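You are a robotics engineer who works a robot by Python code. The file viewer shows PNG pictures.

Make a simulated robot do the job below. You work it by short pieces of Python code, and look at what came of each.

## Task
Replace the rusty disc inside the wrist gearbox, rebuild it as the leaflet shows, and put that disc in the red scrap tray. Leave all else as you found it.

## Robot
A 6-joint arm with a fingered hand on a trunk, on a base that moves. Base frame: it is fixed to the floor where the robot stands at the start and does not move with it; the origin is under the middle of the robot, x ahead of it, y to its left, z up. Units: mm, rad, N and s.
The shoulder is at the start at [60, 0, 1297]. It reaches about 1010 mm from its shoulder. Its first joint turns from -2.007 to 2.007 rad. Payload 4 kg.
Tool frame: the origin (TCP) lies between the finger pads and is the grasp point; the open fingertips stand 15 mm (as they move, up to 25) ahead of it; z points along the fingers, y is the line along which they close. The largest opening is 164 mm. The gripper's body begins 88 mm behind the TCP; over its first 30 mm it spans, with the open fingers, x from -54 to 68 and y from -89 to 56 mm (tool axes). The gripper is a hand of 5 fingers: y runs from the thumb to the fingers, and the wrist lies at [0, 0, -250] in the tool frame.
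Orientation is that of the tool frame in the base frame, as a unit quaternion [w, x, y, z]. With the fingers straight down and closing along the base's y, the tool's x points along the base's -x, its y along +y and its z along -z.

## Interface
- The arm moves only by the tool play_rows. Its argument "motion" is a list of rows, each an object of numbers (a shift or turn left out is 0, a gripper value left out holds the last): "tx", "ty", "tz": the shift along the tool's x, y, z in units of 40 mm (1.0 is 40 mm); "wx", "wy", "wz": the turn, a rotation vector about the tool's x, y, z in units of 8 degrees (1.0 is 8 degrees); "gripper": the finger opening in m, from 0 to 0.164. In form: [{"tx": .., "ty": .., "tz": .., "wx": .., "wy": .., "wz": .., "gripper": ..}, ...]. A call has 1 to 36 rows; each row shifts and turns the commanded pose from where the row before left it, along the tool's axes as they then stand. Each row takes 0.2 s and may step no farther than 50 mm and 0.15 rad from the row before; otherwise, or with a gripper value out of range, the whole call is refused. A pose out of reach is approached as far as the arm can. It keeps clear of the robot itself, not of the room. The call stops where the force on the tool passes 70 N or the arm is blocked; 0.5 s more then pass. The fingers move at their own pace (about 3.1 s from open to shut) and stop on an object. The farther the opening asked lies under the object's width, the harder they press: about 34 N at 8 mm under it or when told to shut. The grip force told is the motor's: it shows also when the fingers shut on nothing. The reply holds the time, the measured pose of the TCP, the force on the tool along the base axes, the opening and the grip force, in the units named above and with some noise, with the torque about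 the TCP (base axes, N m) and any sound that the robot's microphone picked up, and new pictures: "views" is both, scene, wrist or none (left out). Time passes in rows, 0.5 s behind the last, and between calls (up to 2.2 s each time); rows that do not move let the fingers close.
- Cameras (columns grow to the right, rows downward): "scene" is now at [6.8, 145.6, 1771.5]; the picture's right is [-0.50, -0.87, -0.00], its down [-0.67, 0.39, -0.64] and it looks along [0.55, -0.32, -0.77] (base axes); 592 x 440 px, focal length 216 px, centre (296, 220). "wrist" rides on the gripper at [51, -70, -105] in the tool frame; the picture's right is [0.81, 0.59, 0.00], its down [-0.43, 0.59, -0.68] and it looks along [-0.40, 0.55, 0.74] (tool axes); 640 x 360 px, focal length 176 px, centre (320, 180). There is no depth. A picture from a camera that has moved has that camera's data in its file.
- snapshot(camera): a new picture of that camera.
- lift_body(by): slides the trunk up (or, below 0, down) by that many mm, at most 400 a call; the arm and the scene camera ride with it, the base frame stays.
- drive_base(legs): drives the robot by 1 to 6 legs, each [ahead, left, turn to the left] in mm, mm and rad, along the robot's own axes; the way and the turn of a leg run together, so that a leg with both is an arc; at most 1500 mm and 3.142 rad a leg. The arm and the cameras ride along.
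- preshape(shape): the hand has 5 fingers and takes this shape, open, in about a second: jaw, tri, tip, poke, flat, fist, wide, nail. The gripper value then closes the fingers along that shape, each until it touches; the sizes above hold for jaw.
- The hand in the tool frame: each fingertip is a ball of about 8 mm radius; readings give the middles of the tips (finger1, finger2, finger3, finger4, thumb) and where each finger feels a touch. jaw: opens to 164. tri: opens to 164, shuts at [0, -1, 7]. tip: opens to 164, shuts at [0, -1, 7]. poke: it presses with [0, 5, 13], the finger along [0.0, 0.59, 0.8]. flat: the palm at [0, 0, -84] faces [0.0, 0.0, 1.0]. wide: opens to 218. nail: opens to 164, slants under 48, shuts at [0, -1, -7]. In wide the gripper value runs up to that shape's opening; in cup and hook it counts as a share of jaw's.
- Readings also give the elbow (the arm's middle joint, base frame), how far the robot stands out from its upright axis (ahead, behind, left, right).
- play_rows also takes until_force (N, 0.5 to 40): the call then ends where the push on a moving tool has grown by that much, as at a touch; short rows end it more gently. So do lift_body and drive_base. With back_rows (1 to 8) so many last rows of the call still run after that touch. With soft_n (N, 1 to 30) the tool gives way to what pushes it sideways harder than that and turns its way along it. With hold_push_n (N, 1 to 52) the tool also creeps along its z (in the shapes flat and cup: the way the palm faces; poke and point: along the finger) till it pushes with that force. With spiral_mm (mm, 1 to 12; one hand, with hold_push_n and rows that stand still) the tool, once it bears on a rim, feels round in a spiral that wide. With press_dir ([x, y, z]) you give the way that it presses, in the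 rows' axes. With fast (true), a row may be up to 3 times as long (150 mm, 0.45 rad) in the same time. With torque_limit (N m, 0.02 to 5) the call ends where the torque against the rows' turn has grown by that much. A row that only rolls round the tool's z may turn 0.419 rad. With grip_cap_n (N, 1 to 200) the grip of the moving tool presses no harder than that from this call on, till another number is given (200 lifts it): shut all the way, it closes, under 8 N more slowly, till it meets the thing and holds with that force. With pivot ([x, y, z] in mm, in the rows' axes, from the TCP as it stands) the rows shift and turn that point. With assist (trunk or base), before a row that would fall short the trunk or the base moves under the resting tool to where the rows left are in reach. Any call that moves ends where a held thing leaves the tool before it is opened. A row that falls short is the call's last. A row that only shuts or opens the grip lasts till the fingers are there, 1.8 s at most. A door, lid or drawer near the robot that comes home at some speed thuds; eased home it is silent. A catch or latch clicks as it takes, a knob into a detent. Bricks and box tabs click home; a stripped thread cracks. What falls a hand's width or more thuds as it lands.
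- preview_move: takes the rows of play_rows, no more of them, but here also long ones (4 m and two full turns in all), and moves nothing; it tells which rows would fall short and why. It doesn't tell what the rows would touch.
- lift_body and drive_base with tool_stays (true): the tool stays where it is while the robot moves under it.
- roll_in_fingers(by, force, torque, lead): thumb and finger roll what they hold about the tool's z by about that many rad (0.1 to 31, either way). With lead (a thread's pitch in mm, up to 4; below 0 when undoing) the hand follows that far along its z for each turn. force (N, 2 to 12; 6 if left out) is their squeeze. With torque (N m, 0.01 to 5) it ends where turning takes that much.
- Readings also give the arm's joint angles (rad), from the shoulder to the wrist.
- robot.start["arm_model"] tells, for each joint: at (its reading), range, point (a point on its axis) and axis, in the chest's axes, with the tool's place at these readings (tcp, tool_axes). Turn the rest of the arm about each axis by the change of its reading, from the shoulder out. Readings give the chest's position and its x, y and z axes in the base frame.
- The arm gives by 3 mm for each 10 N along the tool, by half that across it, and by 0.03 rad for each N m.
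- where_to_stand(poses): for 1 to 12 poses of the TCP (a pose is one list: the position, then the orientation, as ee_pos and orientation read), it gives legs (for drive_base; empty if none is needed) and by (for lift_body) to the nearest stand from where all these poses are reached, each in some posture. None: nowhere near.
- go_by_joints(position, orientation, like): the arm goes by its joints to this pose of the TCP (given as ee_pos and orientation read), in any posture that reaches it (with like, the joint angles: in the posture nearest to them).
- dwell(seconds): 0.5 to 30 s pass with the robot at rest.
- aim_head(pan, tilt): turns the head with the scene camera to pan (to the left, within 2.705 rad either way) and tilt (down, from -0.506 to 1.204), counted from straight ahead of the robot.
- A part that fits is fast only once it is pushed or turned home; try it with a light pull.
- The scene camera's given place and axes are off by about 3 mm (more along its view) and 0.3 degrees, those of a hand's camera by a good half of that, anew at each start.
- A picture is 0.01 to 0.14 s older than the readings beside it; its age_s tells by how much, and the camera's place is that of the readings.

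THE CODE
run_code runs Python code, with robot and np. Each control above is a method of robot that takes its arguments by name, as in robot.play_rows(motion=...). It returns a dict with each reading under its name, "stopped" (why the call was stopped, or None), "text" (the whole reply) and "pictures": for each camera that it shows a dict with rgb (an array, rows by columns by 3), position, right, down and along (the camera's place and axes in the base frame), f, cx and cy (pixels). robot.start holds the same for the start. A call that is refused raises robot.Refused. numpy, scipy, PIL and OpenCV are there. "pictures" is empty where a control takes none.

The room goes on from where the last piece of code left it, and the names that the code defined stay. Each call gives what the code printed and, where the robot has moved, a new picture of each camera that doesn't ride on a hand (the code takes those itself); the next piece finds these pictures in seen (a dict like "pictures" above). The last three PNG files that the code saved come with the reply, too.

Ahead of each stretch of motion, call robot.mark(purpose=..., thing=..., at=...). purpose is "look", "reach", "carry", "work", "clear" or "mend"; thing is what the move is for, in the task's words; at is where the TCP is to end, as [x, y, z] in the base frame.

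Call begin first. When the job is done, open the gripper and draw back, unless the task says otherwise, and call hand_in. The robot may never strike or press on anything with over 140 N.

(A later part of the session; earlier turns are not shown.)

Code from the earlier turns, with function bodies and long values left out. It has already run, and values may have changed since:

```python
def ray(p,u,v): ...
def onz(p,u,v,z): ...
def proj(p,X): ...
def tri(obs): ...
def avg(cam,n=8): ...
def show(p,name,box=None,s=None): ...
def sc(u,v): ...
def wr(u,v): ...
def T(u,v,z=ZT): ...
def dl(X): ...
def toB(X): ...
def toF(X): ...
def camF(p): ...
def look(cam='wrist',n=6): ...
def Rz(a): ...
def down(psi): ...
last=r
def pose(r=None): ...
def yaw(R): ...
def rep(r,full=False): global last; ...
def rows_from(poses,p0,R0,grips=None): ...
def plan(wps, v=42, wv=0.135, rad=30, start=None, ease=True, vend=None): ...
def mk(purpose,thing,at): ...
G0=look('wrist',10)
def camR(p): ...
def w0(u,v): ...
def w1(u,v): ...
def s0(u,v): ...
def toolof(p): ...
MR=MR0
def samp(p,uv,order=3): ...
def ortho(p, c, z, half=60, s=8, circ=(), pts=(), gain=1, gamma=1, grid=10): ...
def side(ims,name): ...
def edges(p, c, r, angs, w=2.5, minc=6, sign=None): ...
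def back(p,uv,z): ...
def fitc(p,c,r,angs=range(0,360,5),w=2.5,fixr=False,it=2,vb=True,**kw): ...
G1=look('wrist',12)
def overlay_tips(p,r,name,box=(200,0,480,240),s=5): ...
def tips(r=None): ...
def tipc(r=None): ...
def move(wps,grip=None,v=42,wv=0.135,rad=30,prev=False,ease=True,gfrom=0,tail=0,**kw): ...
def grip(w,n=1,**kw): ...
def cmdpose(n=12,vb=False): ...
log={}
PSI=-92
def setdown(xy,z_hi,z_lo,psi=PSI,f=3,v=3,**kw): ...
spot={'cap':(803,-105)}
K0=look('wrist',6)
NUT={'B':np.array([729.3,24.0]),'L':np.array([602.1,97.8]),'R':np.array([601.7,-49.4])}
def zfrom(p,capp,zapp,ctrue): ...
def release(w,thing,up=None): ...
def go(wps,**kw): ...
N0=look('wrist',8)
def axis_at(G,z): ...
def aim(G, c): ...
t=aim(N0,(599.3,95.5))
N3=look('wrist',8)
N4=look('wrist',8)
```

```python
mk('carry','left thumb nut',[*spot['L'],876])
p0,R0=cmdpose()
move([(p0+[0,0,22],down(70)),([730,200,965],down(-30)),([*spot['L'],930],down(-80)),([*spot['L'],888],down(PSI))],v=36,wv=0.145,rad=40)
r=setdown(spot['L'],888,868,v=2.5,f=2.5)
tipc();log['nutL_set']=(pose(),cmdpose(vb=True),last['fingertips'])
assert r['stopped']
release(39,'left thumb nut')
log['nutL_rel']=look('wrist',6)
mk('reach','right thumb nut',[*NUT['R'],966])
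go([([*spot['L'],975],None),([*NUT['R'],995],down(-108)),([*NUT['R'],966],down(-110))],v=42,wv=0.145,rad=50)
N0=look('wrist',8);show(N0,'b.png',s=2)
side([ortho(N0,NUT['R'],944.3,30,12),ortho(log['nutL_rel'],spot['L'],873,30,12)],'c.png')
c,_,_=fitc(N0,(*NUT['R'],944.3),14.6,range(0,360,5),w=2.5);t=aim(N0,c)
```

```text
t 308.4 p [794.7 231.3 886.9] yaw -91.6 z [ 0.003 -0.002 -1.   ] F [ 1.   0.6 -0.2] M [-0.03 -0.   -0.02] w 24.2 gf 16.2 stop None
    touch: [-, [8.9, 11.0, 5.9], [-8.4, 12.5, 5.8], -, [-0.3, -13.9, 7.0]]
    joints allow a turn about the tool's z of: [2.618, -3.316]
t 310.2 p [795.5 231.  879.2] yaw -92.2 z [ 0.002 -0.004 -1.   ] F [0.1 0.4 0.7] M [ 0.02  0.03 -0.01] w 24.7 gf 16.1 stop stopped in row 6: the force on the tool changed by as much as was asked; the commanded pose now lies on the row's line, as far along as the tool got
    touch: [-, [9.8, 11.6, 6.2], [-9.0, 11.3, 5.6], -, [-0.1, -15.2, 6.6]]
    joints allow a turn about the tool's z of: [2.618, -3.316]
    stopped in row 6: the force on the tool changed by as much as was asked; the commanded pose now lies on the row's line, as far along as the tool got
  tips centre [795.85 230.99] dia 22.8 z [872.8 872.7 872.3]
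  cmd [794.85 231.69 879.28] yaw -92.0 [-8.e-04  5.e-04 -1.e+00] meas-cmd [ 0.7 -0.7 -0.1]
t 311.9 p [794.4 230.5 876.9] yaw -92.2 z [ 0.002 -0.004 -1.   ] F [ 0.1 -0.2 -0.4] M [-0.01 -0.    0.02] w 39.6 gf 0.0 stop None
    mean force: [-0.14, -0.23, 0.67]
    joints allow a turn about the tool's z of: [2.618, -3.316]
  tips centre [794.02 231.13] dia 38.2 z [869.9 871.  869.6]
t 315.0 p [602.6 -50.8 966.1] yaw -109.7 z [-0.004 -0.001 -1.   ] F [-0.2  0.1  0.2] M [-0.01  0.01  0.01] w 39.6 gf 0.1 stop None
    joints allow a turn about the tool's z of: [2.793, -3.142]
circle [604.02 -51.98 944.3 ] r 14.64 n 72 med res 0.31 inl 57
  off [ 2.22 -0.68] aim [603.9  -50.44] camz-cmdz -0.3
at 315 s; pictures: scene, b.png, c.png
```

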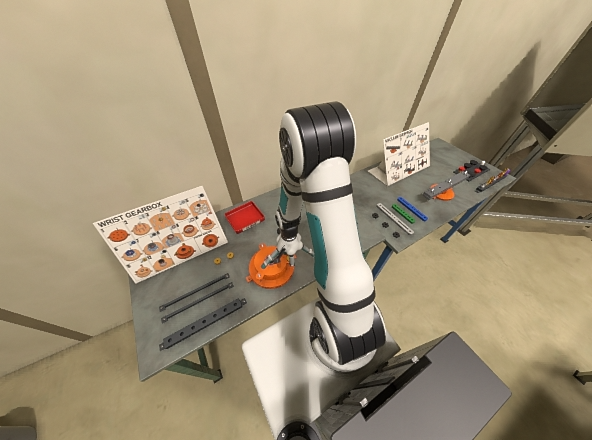

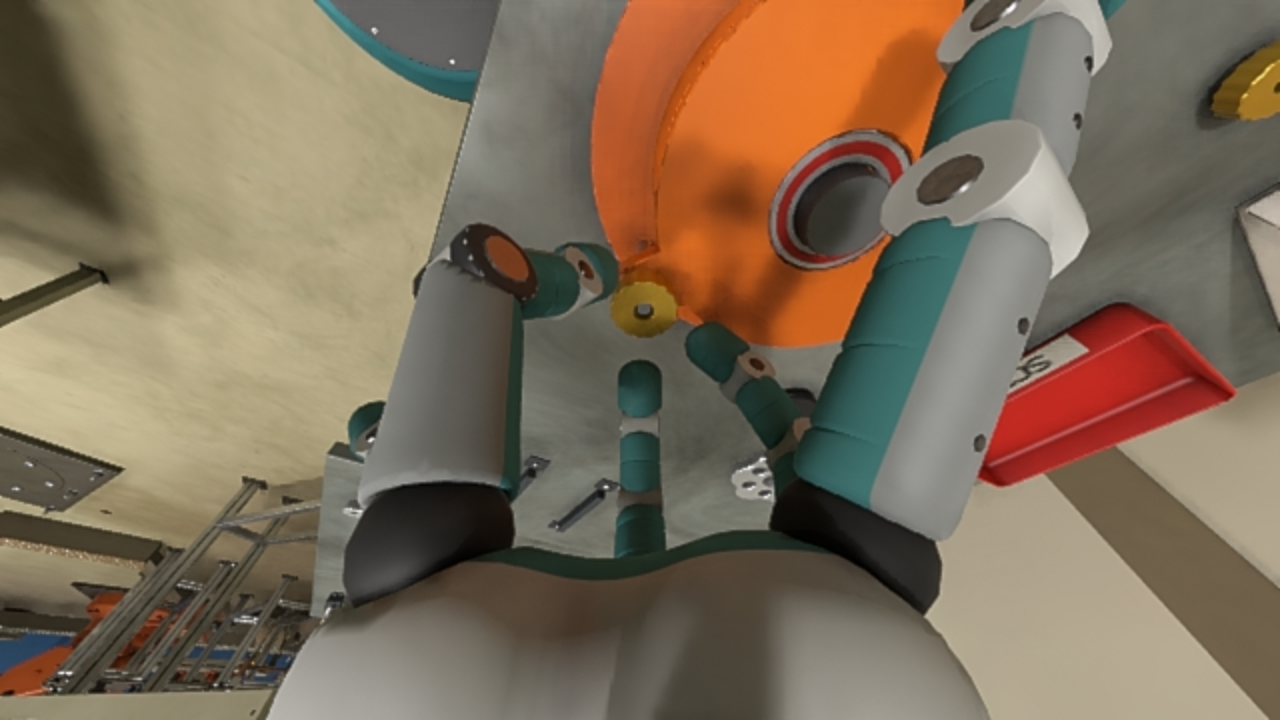

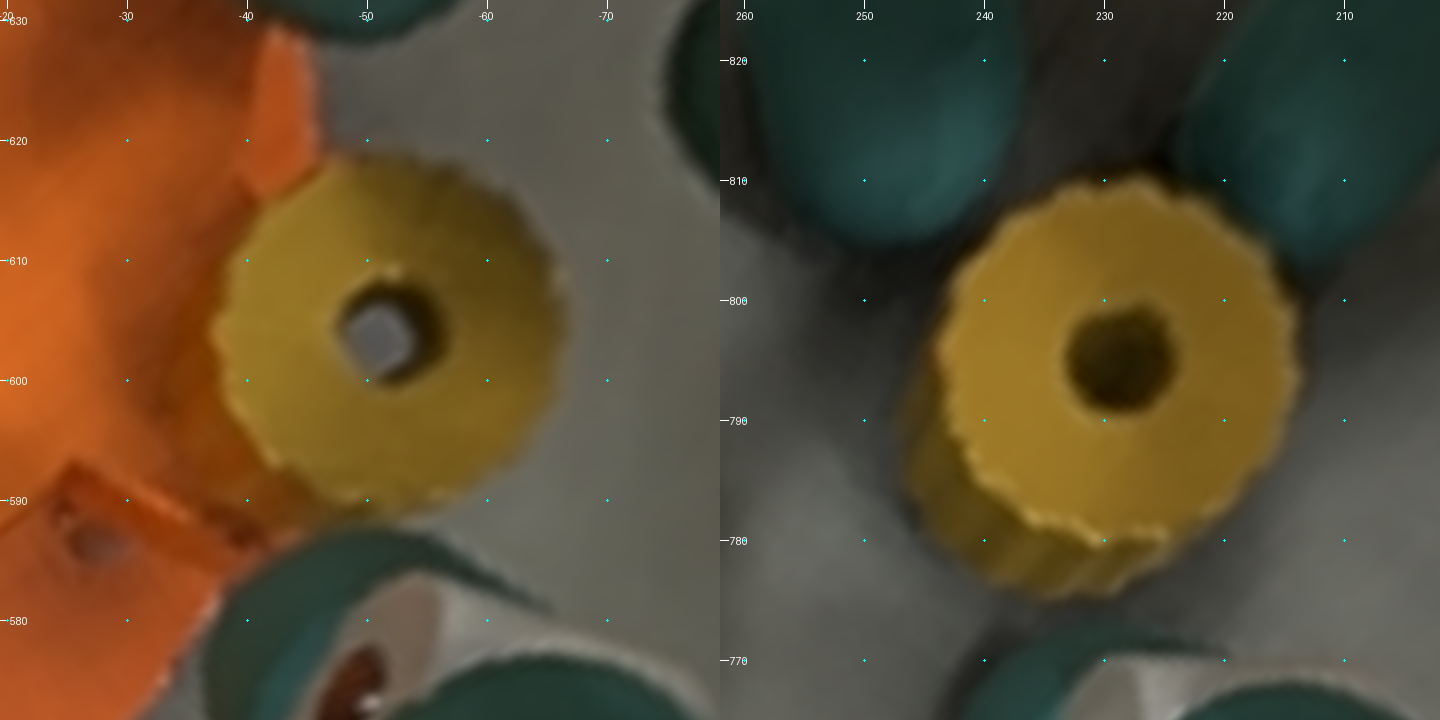

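```python
t=np.array([603.3,-50.4])
mk('reach','right thumb nut',[*t,947.3])
move([([*t,947.3],down(-110))],v=8,until_force=4)
mk('work','right thumb nut',[*t,958])
tot=0
for i in range(3):
    r=rep(robot.roll_in_fingers(by=-31,force=8,lead=-2.0));tot+=r['fingers rolled']
    if r['stopped']: break
print(tot)
N4=look('wrist',8);show(N4,'b.png',s=2);tipc();cmdpose(vb=True)
```

```text
t 316.4 p [603.1 -50.7 947.6] yaw -109.7 z [-0.004 -0.001 -1.   ] F [-0.3  0.6 -0.3] M [-0.02  0.01 -0.02] w 39.6 gf 0.0 stop None
    joints allow a turn about the tool's z of: [2.793, -3.142]
t 384.9 p [602.8 -50.  950.3] yaw -60.0 z [ 0.005  0.007 -1.   ] F [-0.   0.6 -0.2] M [0.02 0.01 0.01] w 35.2 gf 0.1 stop None
    mean force: [0.16, -0.14, -0.12]
    fingers rolled: -10.297
    strokes: 8
t 446.0 p [602.9 -50.1 959.5] yaw 50.2 z [-0.01   0.003 -1.   ] F [ 0.9 -0.7 -1.5] M [ 0.   -0.03  0.02] w 24.7 gf 7.9 stop it has come off its thread and is still held
    touch: [-, [8.2, 12.1, 5.5], [-7.6, 11.4, 5.9], -, [-0.2, -14.4, 6.7]]
    fingers rolled: -14.486
    strokes: 6
    stopped: it has come off its thread and is still held
-24.783
  tips centre [602.22 -49.3 ] dia 24.6 z [954.  953.  952.2]
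  cmd [603.42 -50.42 959.22] yaw 50.4 [-0.007   0.0032 -1.    ] meas-cmd [-0.5  0.3  0.3]
at 446 s; pictures: scene, b.png
```

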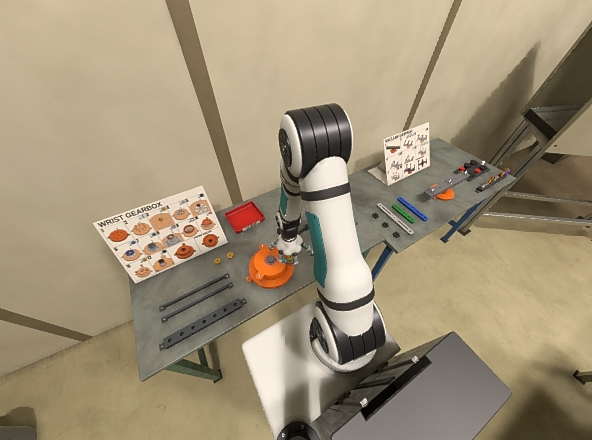

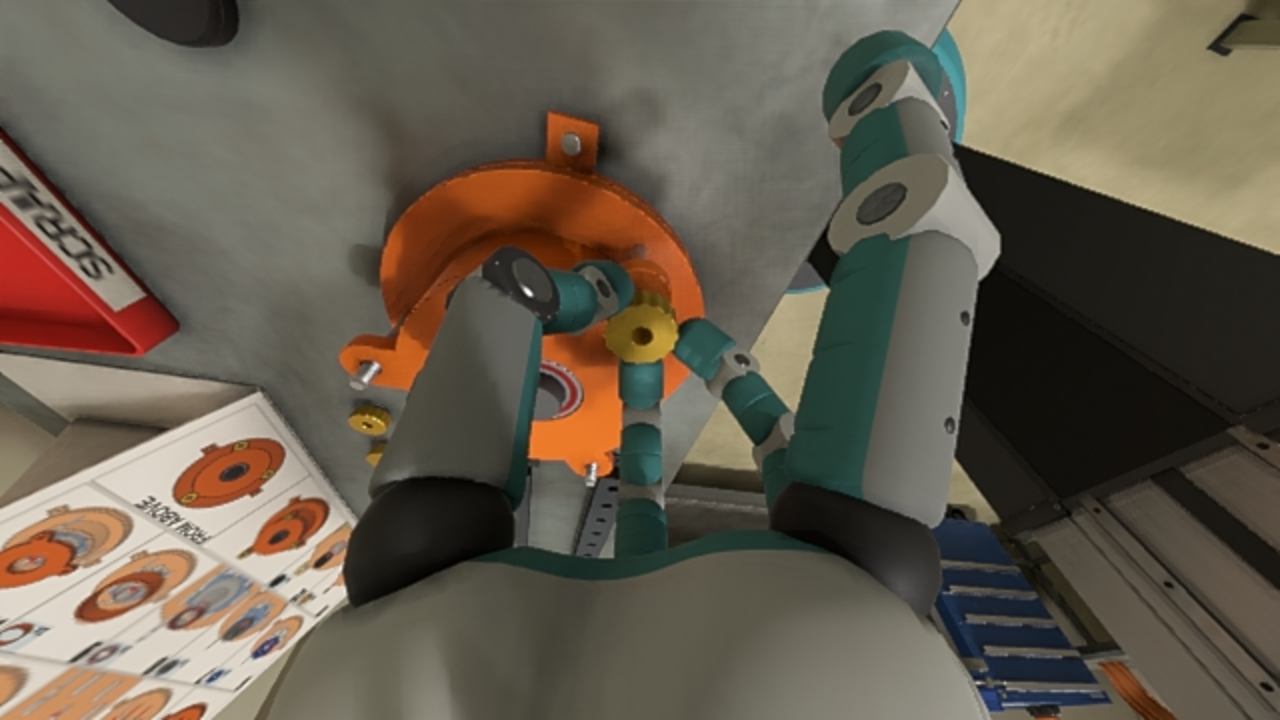

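```python
NR4=N4
mk('carry','right thumb nut',[*spot['R'],876])
p0,R0=cmdpose()
move([(p0+[0,0,28],down(45)),([760,230,980],down(-60)),([*spot['R'],935],down(-88)),([*spot['R'],888],down(PSI))],v=40,wv=0.145,rad=40)
r=setdown(spot['R'],888,868,v=2.5,f=2.5)
tipc();log['nutR_set']=(pose(),cmdpose(vb=True),last['fingertips'])
assert r['stopped']
release(39,'right thumb nut')
log['nutR_rel']=look('wrist',6)
C=np.array([644.6,23.8])
mk('reach','gearbox cover',[*C,975])
go([([*spot['R'],985],None),([*C,1000],down(-90)),([*C,975],down(-90))],v=36,wv=0.145,rad=50,grip=164,gfrom=2)
V0=look('wrist',8);show(V0,'b.png',s=2)
side([ortho(V0,C,931,105,4.5)],'c.png')
c,_,_=fitc(V0,(*C,931),25.9,range(0,360,4),w=2.0,sign=(1,0,-1));t=aim(V0,c)
show(NR4,'a.png',(160,40,370,250),5)
```

```text
t 450.5 p [795.7 295.  887.7] yaw -91.6 z [-0.     0.003 -1.   ] F [ 0.2 -0.1 -0.5] M [ 0.02 -0.01 -0.02] w 24.1 gf 15.9 stop None
    touch: [-, [7.9, 11.3, 5.4], [-9.1, 13.5, 6.0], -, [-1.0, -14.1, 5.8]]
    joints allow a turn about the tool's z of: [2.443, -3.491]
t 452.2 p [797.  293.2 877.2] yaw -92.1 z [ 0.001  0.004 -1.   ] F [-0.1 -0.1  0.1] M [-0.01 -0.02 -0.02] w 24.0 gf 16.2 stop stopped in row 6: the force on the tool changed by as much as was asked; the commanded pose now lies on the row's line, as far along as the tool got
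    touch: [-, [8.1, 12.4, 5.5], [-9.5, 13.1, 5.5], -, [-1.1, -14.0, 5.7]]
    joints allow a turn about the tool's z of: [2.443, -3.491]
    stopped in row 6: the force on the tool changed by as much as was asked; the commanded pose now lies on the row's line, as far along as the tool got
  tips centre [797.97 292.97] dia 24.6 z [871.6 870.6 871.8]
  cmd [794.71 294.29 877.81] yaw -92.0 [-1.e-04 -1.e-04 -1.e+00] meas-cmd [ 2.3 -1.1 -0.6]
t 453.9 p [797.1 293.2 877.5] yaw -92.1 z [ 0.001  0.004 -1.   ] F [-0.5  0.1  0.1] M [-0.01 -0.01  0.01] w 41.3 gf 0.1 stop None
    mean force: [0.03, -0.04, -0.09]
    joints allow a turn about the tool's z of: [2.443, -3.491]
  tips centre [796.76 292.8 ] dia 39.8 z [871.9 872.  871.1]
t 457.4 p [644.9  23.1 975.7] yaw -90.0 z [-0.001 -0.002 -1.   ] F [0.4 0.1 0. ] M [-0.03  0.01 -0.01] w 163.0 gf 0.1 stop None
    joints allow a turn about the tool's z of: [2.967, -2.967]
circle [642.97  23.35 931.  ] r 26.16 n 90 med res 0.09 inl 89
  off [-0.9   1.85] aim [644.24  25.13] camz-cmdz -0.1
at 457 s; pictures: scene, b.png, c.png, a.png
```

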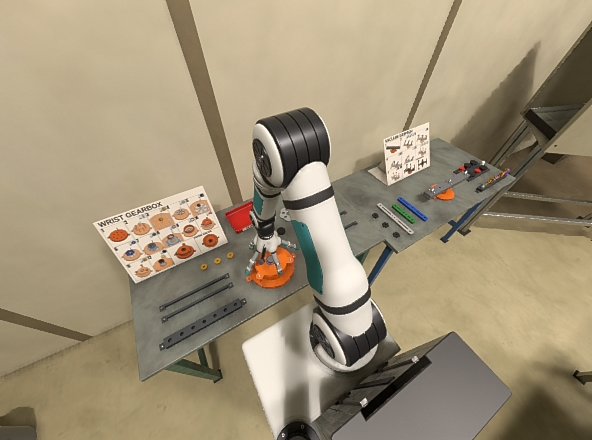

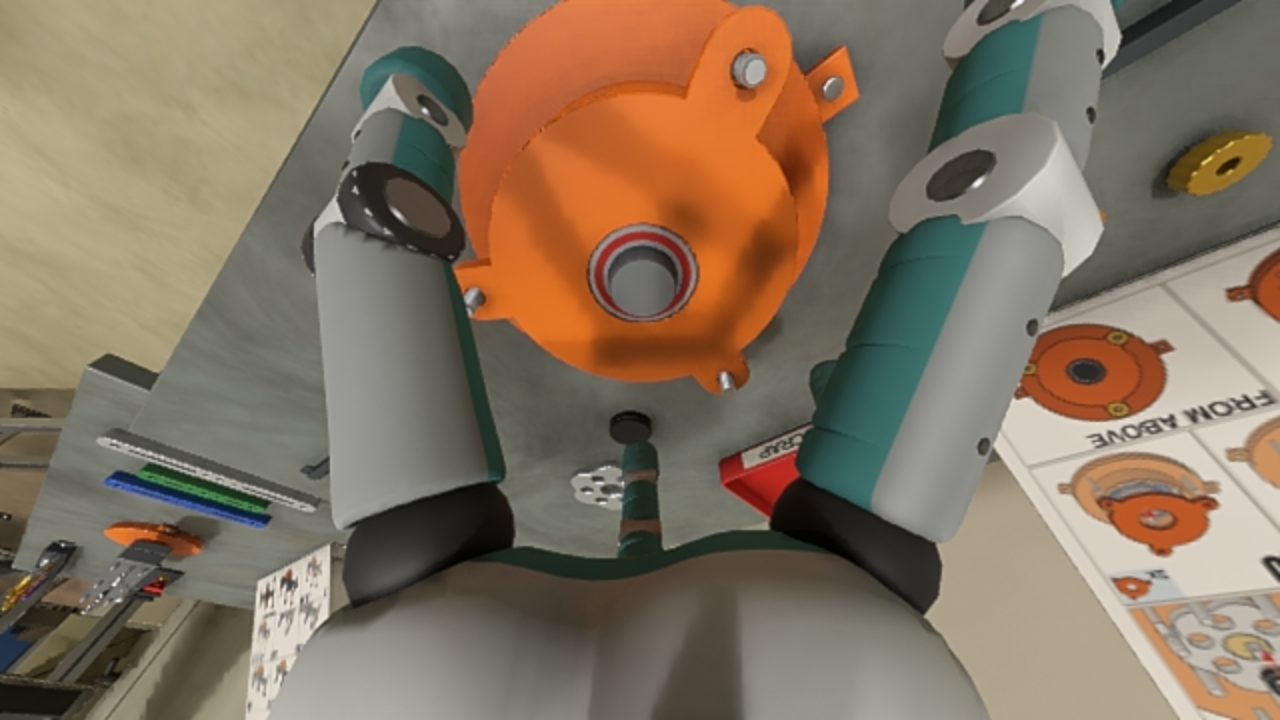

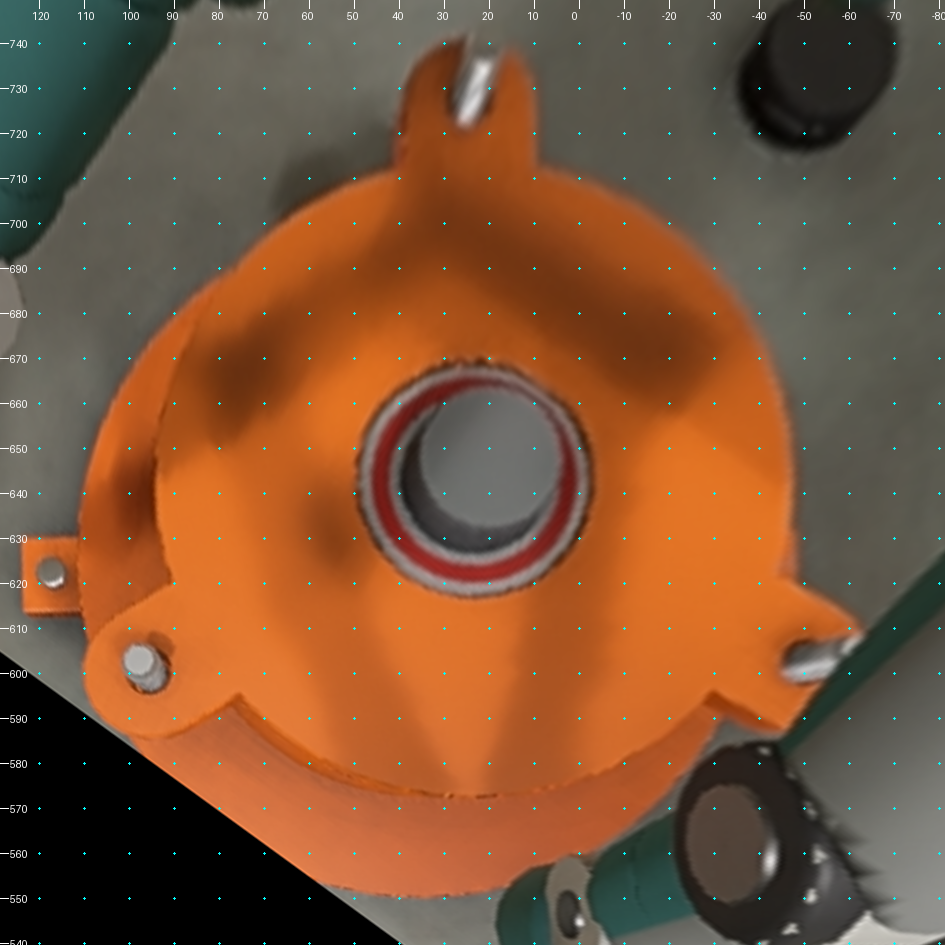

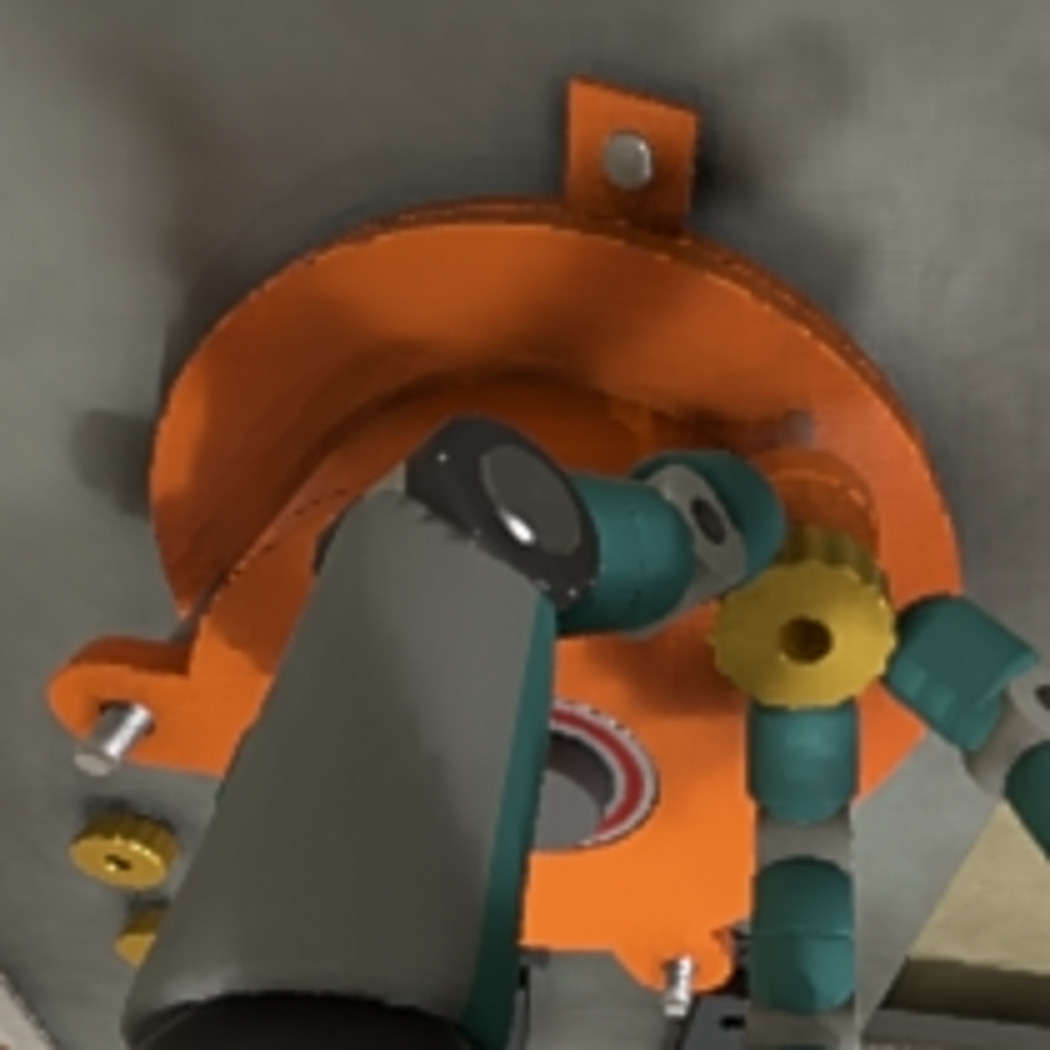

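```python
def vert(p,top,bot,z):
    X=onz(p,*top,z);o,d=ray(p,*bot);s=((X-o)[:2]@d[:2])/(d[:2]@d[:2]);return X.round(1),(o+s*d).round(1)
print('lug',vert(NR4,(160+187/5,40+673/5),(160+189/5,40+640/5),931))
for z in (876,880,884,888):
    print(z);fitc(NR4,(644,23.5,z),100+(880-z)*.55,range(-120,-20,3),w=5,sign=(1,0,-1))
side([ortho(K0,(695,-410),872,100,3.5),ortho(G0,(695,-410),872,100,3.5)],'a.png')
side([ortho(G1,(644,23),880,130,2.8),ortho(NR4,(644,23),880,130,2.8)],'b.png')
show(K0,'c.png',(0,140,200,260),7)
```

```text
lug (array([714.2,   5.9, 931. ]), array([716.9,   4.1, 923.5]))
876
circle [433.79 108.69 876.  ] r 323.42 n 2 med res 0.00 inl 2
880
Traceback (most recent call last):
  File "code39", line 6, in <module>
    print(z);fitc(NR4,(644,23.5,z),100+(880-z)*.55,range(-120,-20,3),w=5,sign=(1,0,-1))
             ~~~~^^^^^^^^^^^^^^^^^^^^^^^^^^^^^^^^^^^^^^^^^^^^^^^^^^^^^^^^^^^^^^^^^^^^^^
  File "code14", line 54, in fitc
    E=edges(p,c,r,list(angs),w if i==0 else min(w,1.8),**kw);X=back(p,E,c[2])
                                                               ~~~~^^^^^^^^^^
  File "code14", line 49, in back
    d=np.array(p['along'])+np.outer((uv[:,0]-p['cx'])/p['f'],p['right'])+np.outer((uv[:,1]-p['cy'])/p['f'],p['down'])
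                                     ~~^^^^^
IndexError: too many indices for array: array is 1-dimensional, but 2 were indexed
at 457 s; pictures: none, as the robot has not moved
```

```python
side([ortho(K0,(695,-410),872,100,3.5),ortho(G0,(695,-410),872,100,3.5)],'a.png')
side([ortho(G1,(644,23),880,130,2.8),ortho(NR4,(644,23),880,130,2.8)],'b.png')
show(K0,'c.png',(0,140,200,260),7)
```

```text
at 457 s; pictures: a.png, b.png, c.png
```

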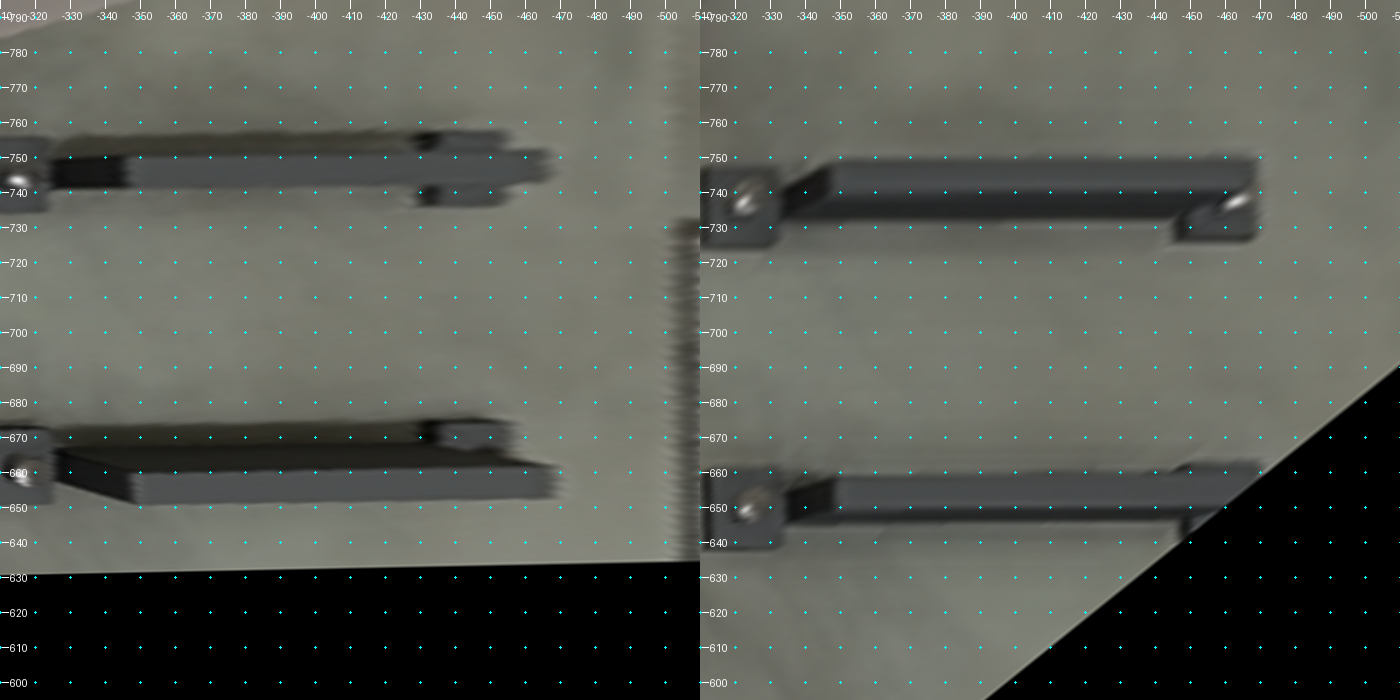

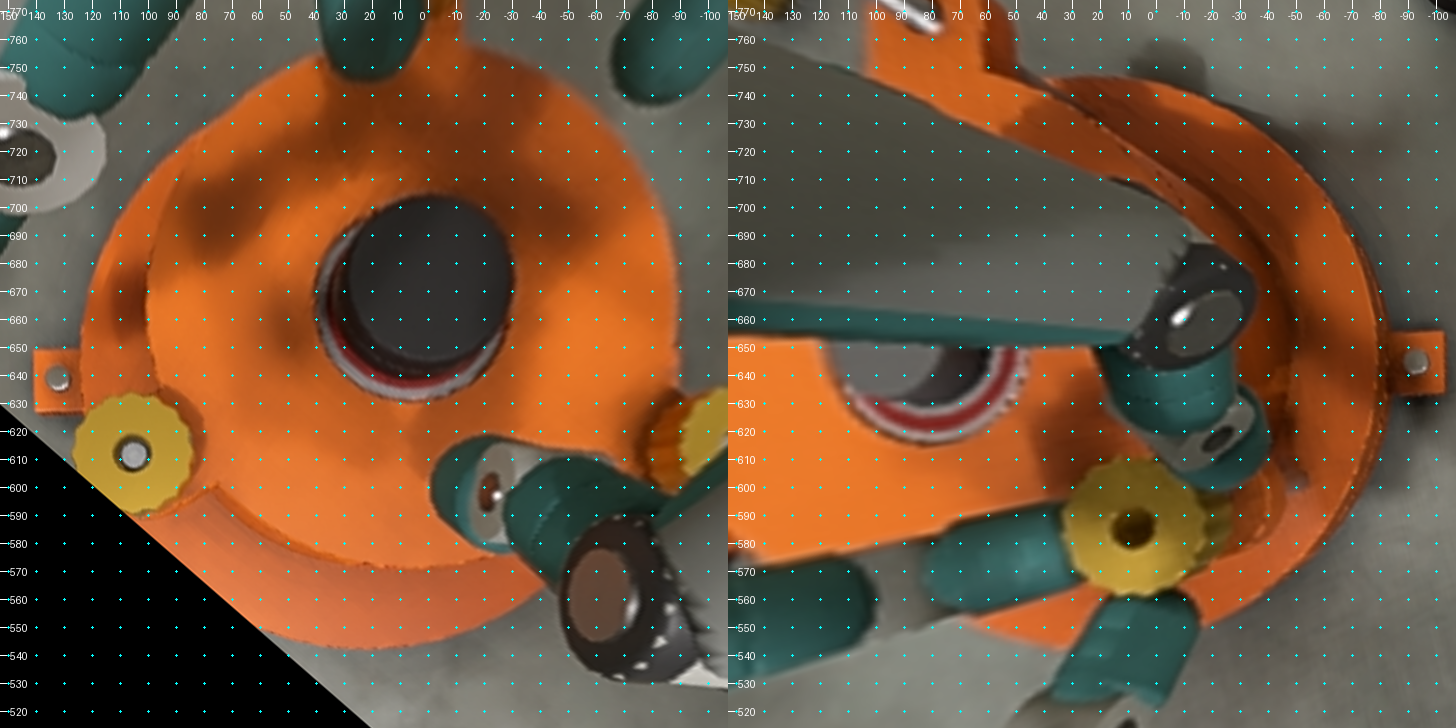

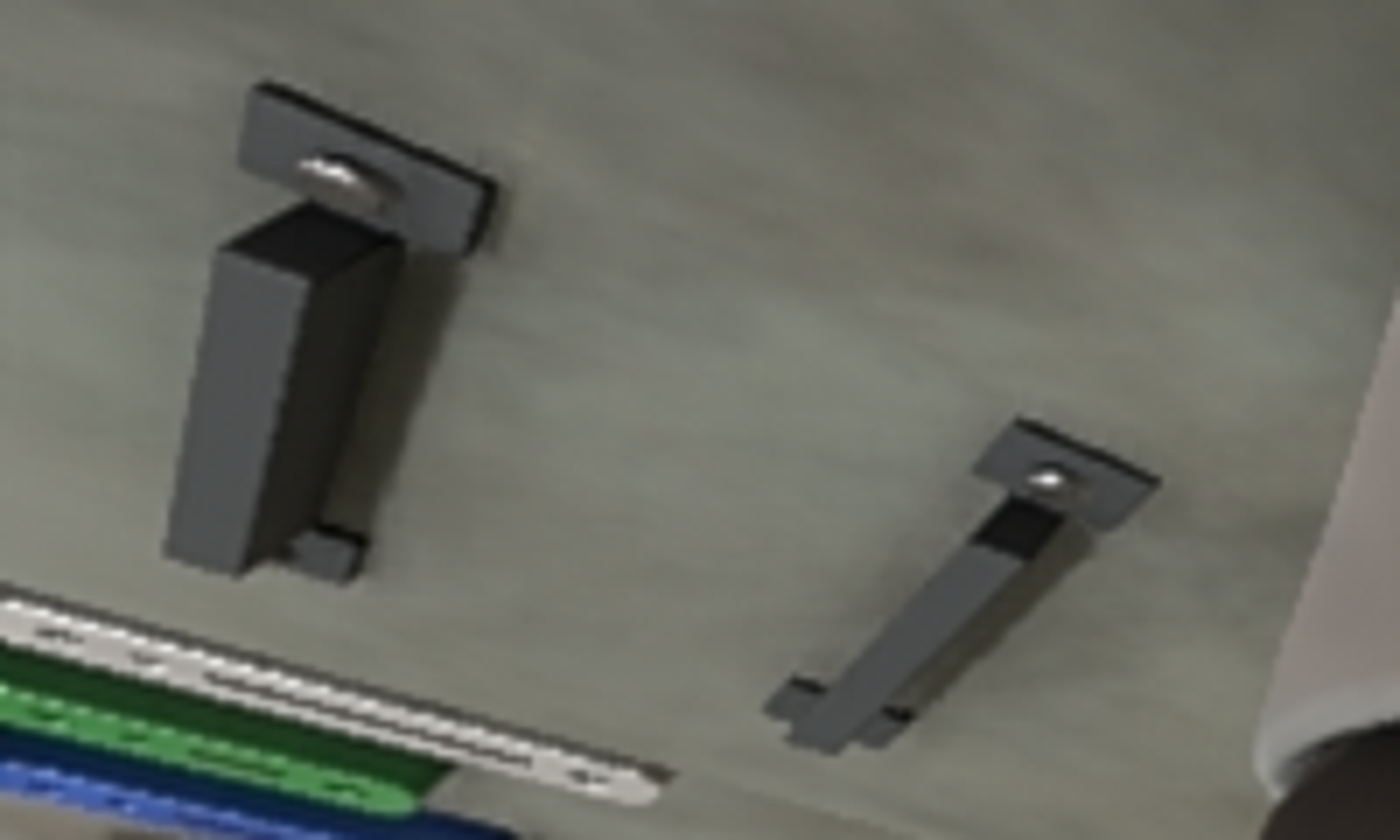

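```python
t=np.array([644.4,24.4])
mk('reach','gearbox cover',[*t,934.5])
move([([*t,934.5],down(-90))],v=14,grip=153,until_force=5)
tipc()
V1=look('wrist',6)
c,_,_=fitc(V1,(*C,931),25.9,range(0,360,4),w=2.0,sign=(1,0,-1));aim(V1,c)
r=grip(133,3,grip_cap_n=16);print(r['fingertips'])
V2=look('wrist',8);show(V2,'b.png',s=2)
c,_,_=fitc(V2,(*C,931),25.9,range(0,360,4),w=2.0,sign=(1,0,-1));aim(V2,c)
```

```text
t 459.6 p [643.5  23.3 933.9] yaw -90.0 z [-0.001 -0.002 -1.   ] F [-0.3  0.6  1.4] M [0.04 0.01 0.03] w 152.9 gf 0.1 stop None
    joints allow a turn about the tool's z of: [2.967, -2.967]
  tips centre [642.88  23.47] dia 152.5 z [926.4 927.1 927. ]
circle [643.94  24.25 931.  ] r 26.31 n 90 med res 0.16 inl 75
  off [-0.72  1.17] aim [642.6  25.3] camz-cmdz -1.0
t 461.1 p [643.4  23.2 933.9] yaw -90.0 z [-0.007 -0.003 -1.   ] F [ 1.1 -0.9  0.6] M [0.02 0.05 0.  ] w 139.0 gf 16.1 stop None
    mean force: [0.51, -0.32, 0.09]
    touch: [-, [42.7, 57.8, 7.6], [-42.4, 58.0, 7.4], -, [-0.1, -71.9, 6.0]]
    joints allow a turn about the tool's z of: [2.967, -2.967]
  tips centre [643.29  23.67] dia 137.9 z [926.7 925.9 927.7]
[[102.2, -33.1, -0.7], [45.6, 62.3, 6.7], [-45.0, 62.1, 7.7], [-100.6, -32.3, -0.6], [0.2, -77.0, 6.7]]
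circle [643.01  24.41 931.  ] r 26.22 n 90 med res 0.14 inl 79
  off [-1.2   1.33] aim [642.59  25.76] camz-cmdz -1.1
at 461 s; pictures: scene, b.png
```

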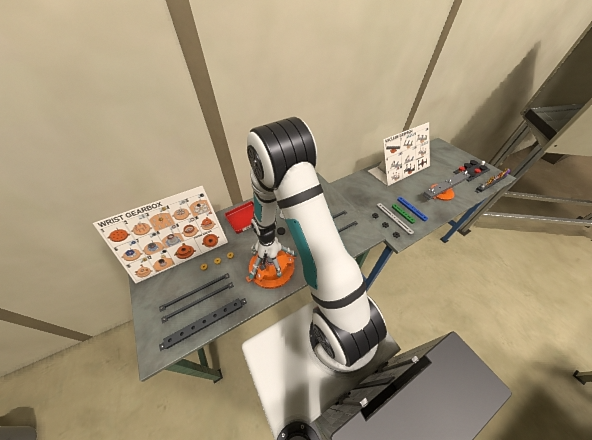

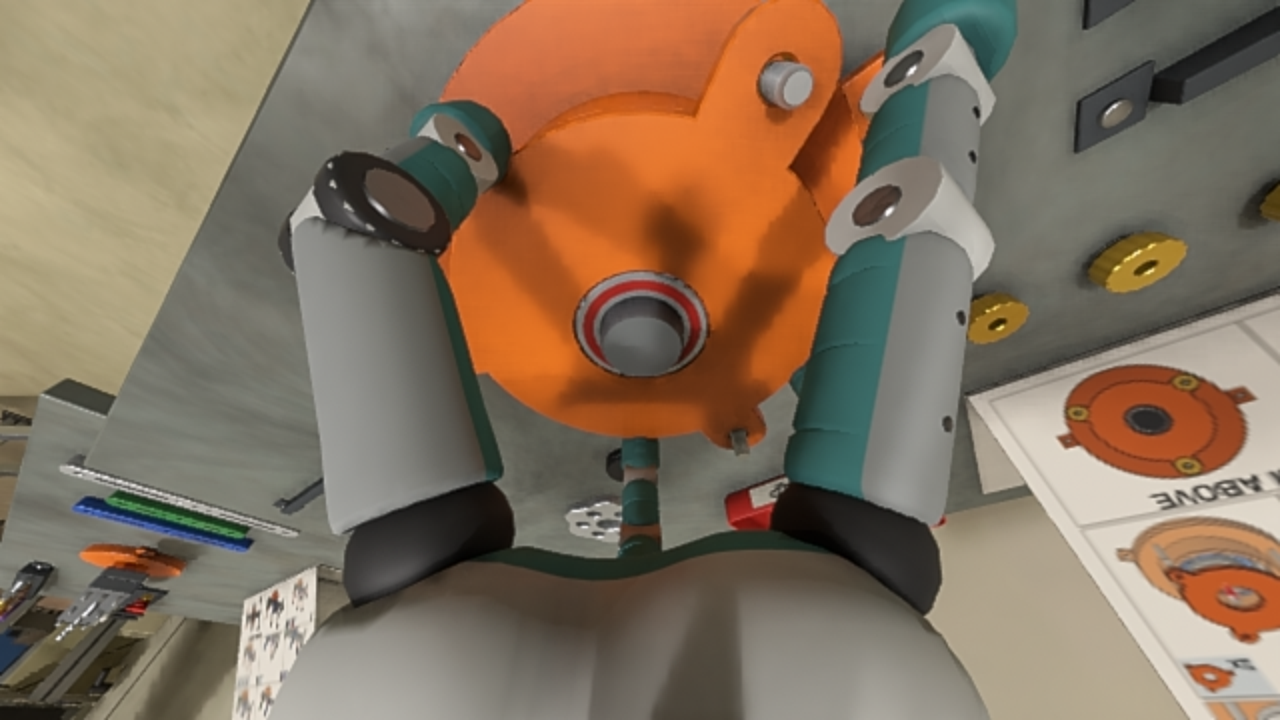

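```python
log['cover_grip']=(pose(),cmdpose(),last['fingertips'],V2)
p0,R0=cmdpose()
mk('work','gearbox cover',p0+[0,0,26])
r=move([(p0+[0,0,26],down(-90))],v=4,until_force=14)
V3=look('wrist',8);show(V3,'b.png',s=2);tipc()
```

```text
t 463.4 p [644.1  24.7 959.6] yaw -90.0 z [-0.001 -0.002 -1.   ] F [-0.4  0.1 -4.9] M [-0.02 -0.03  0.  ] w 143.2 gf 16.1 stop None
    touch: [-, [42.6, 57.7, 7.9], [-41.9, 57.6, 6.7], [-85.7, -32.0, 5.7], [0.6, -72.6, 6.8]]
    joints allow a turn about the tool's z of: [2.967, -2.967]
  tips centre [643.98  24.93] dia 137.8 z [952.3 951.9 953. ]
at 463 s; pictures: scene, b.png
```

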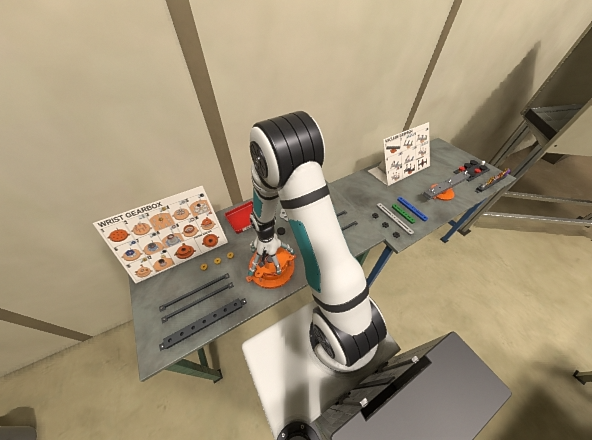

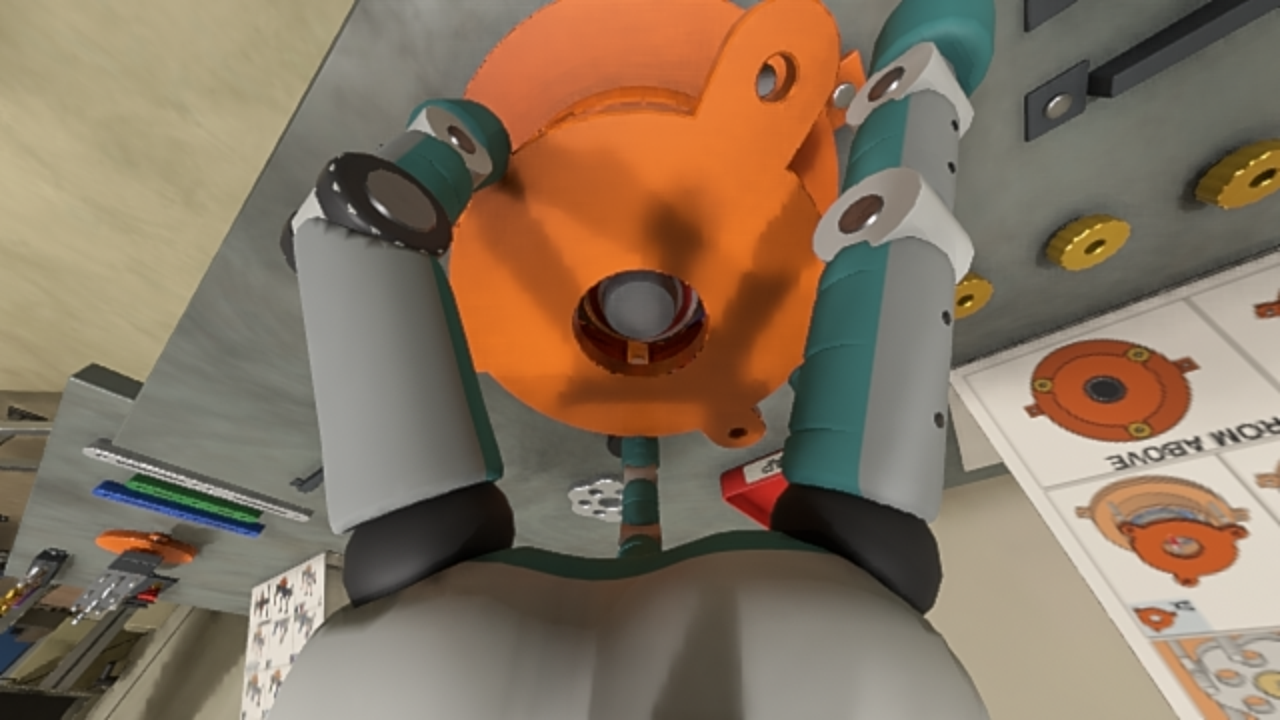

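```python
show(V3,'a.png',(220,0,440,230),5)
S=look('scene',10);show(S,'b.png',(230,225,320,300),12)
```

```text
at 463 s; pictures: a.png, b.png
```

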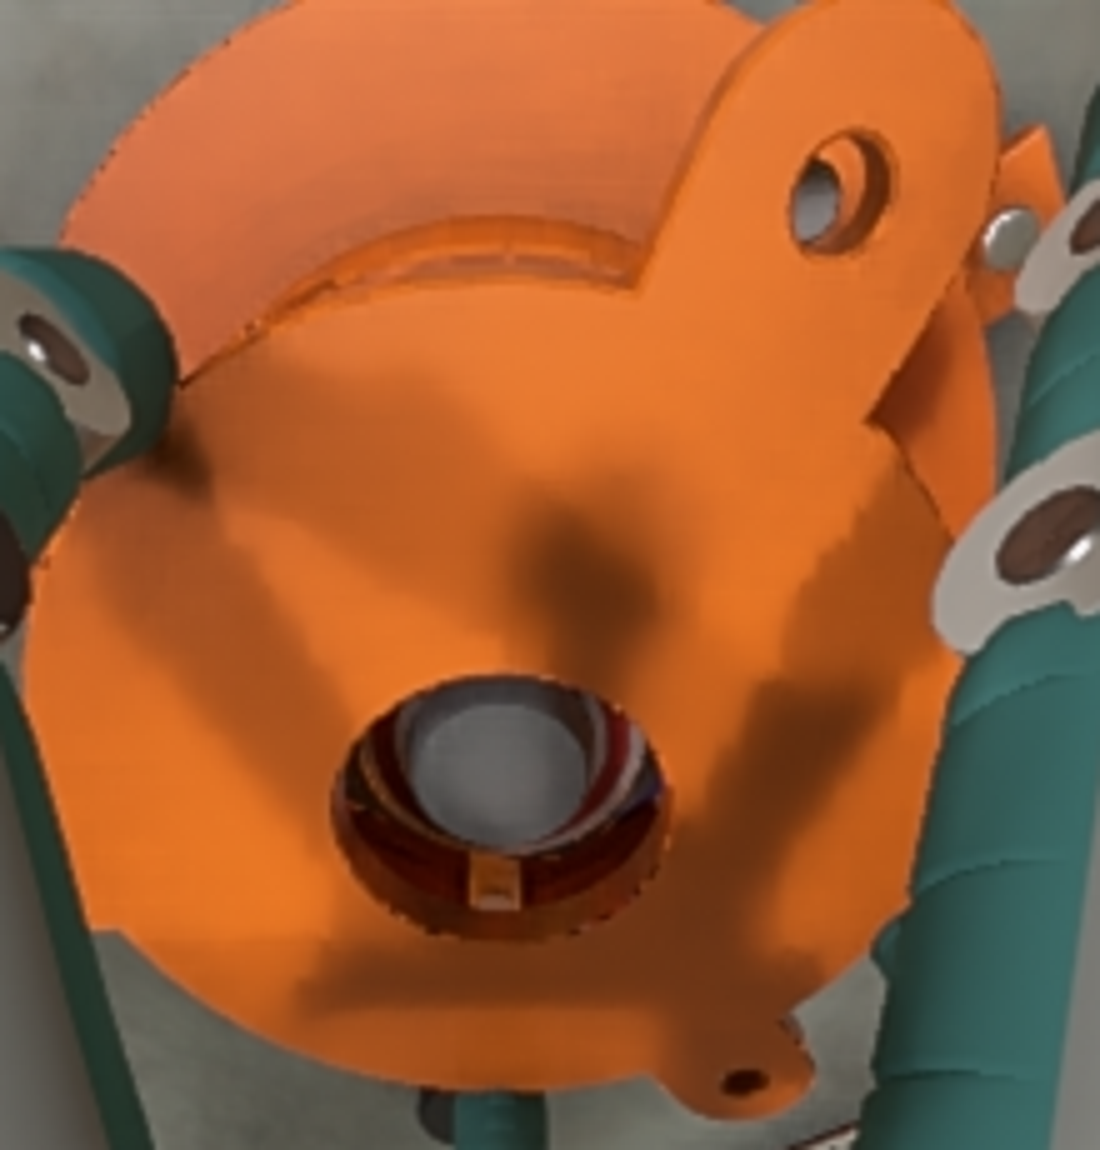

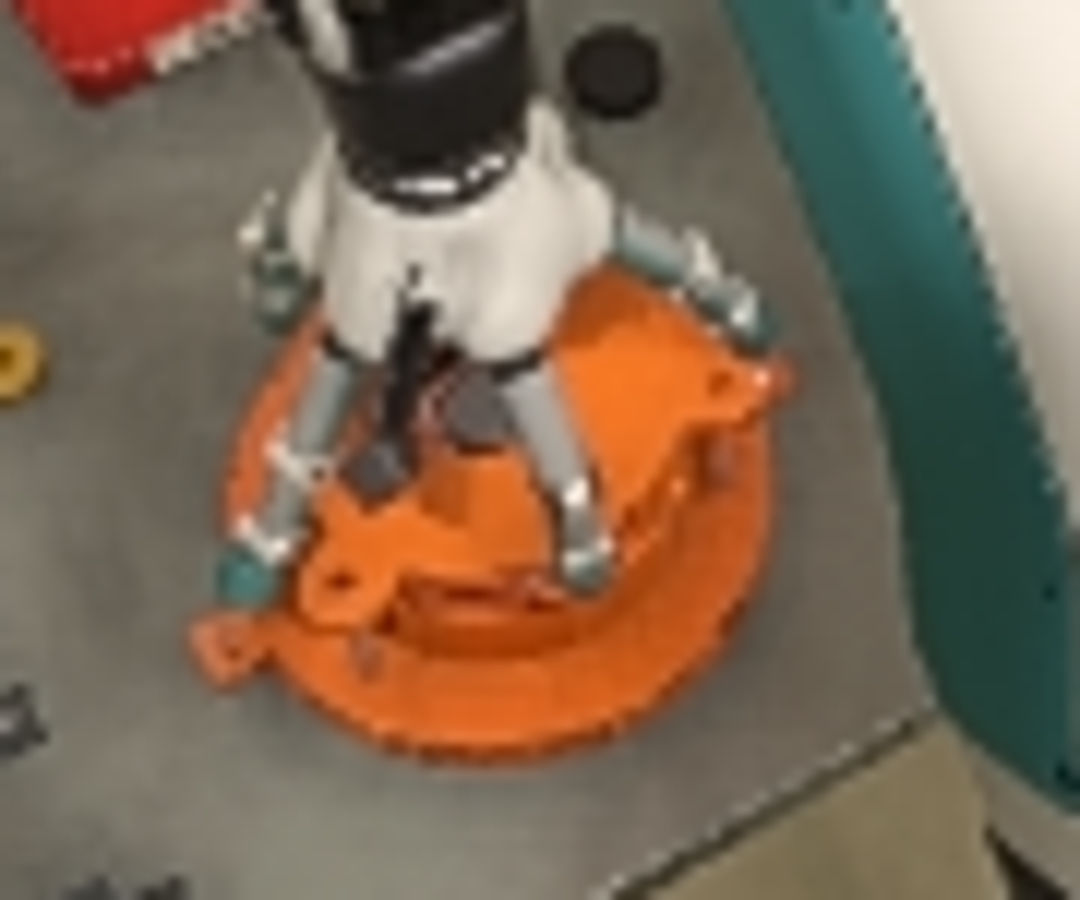

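```python
spot['cover']=(700.5,-408)
mk('carry','gearbox cover',[*spot['cover'],883])
p0,R0=cmdpose()
move([([*p0[:2],982],None),([*spot['cover'],975],None),([*spot['cover'],900],down(-90))],v=38,rad=45)
K0=look('wrist',6);show(K0,'a.png',s=2)
r=setdown(spot['cover'],900,876,psi=-90,v=2.5,f=4)
tipc();log['cover_set']=(pose(),cmdpose(vb=True),last['fingertips'])
K1=look('wrist',6);show(K1,'b.png',s=2)
```

```text
t 467.7 p [ 698.3 -408.9  900.2] yaw -90.0 z [-0.001 -0.002 -1.   ] F [-0.1  0.4 -3.8] M [-0.01 -0.04  0.01] w 143.3 gf 16.0 stop None
    touch: [-, [42.7, 57.8, 7.3], [-43.5, 56.9, 6.7], [-85.2, -31.9, 6.1], [0.5, -72.0, 7.5]]
    joints allow a turn about the tool's z of: [3.665, -2.269]
t 469.6 p [ 699.2 -407.6  888.7] yaw -90.0 z [-0.001 -0.002 -1.   ] F [ 0.1  0.2 -2.8] M [-0.05 -0.03  0.  ] w 142.5 gf 16.4 stop stopped in row 7: the force on the tool changed by as much as was asked; the commanded pose now lies on the row's line, as far along as the tool got
    touch: [-, [42.6, 57.7, 6.6], [-42.5, 57.6, 7.1], [-85.8, -31.6, 6.0], [-0.5, -72.5, 7.6]]
    joints allow a turn about the tool's z of: [3.665, -2.269]
    stopped in row 7: the force on the tool changed by as much as was asked; the commanded pose now lies on the row's line, as far along as the tool got
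  tips centre [ 697.49 -406.57] dia 138.6 z [882.  881.8 881.1]
  cmd [ 700.6  -408.72  888.69] yaw -90.0 [ 1.9e-03 -2.0e-04 -1.0e+00] meas-cmd [-1.4  1.1  0. ]
at 470 s; pictures: scene, a.png, b.png
```

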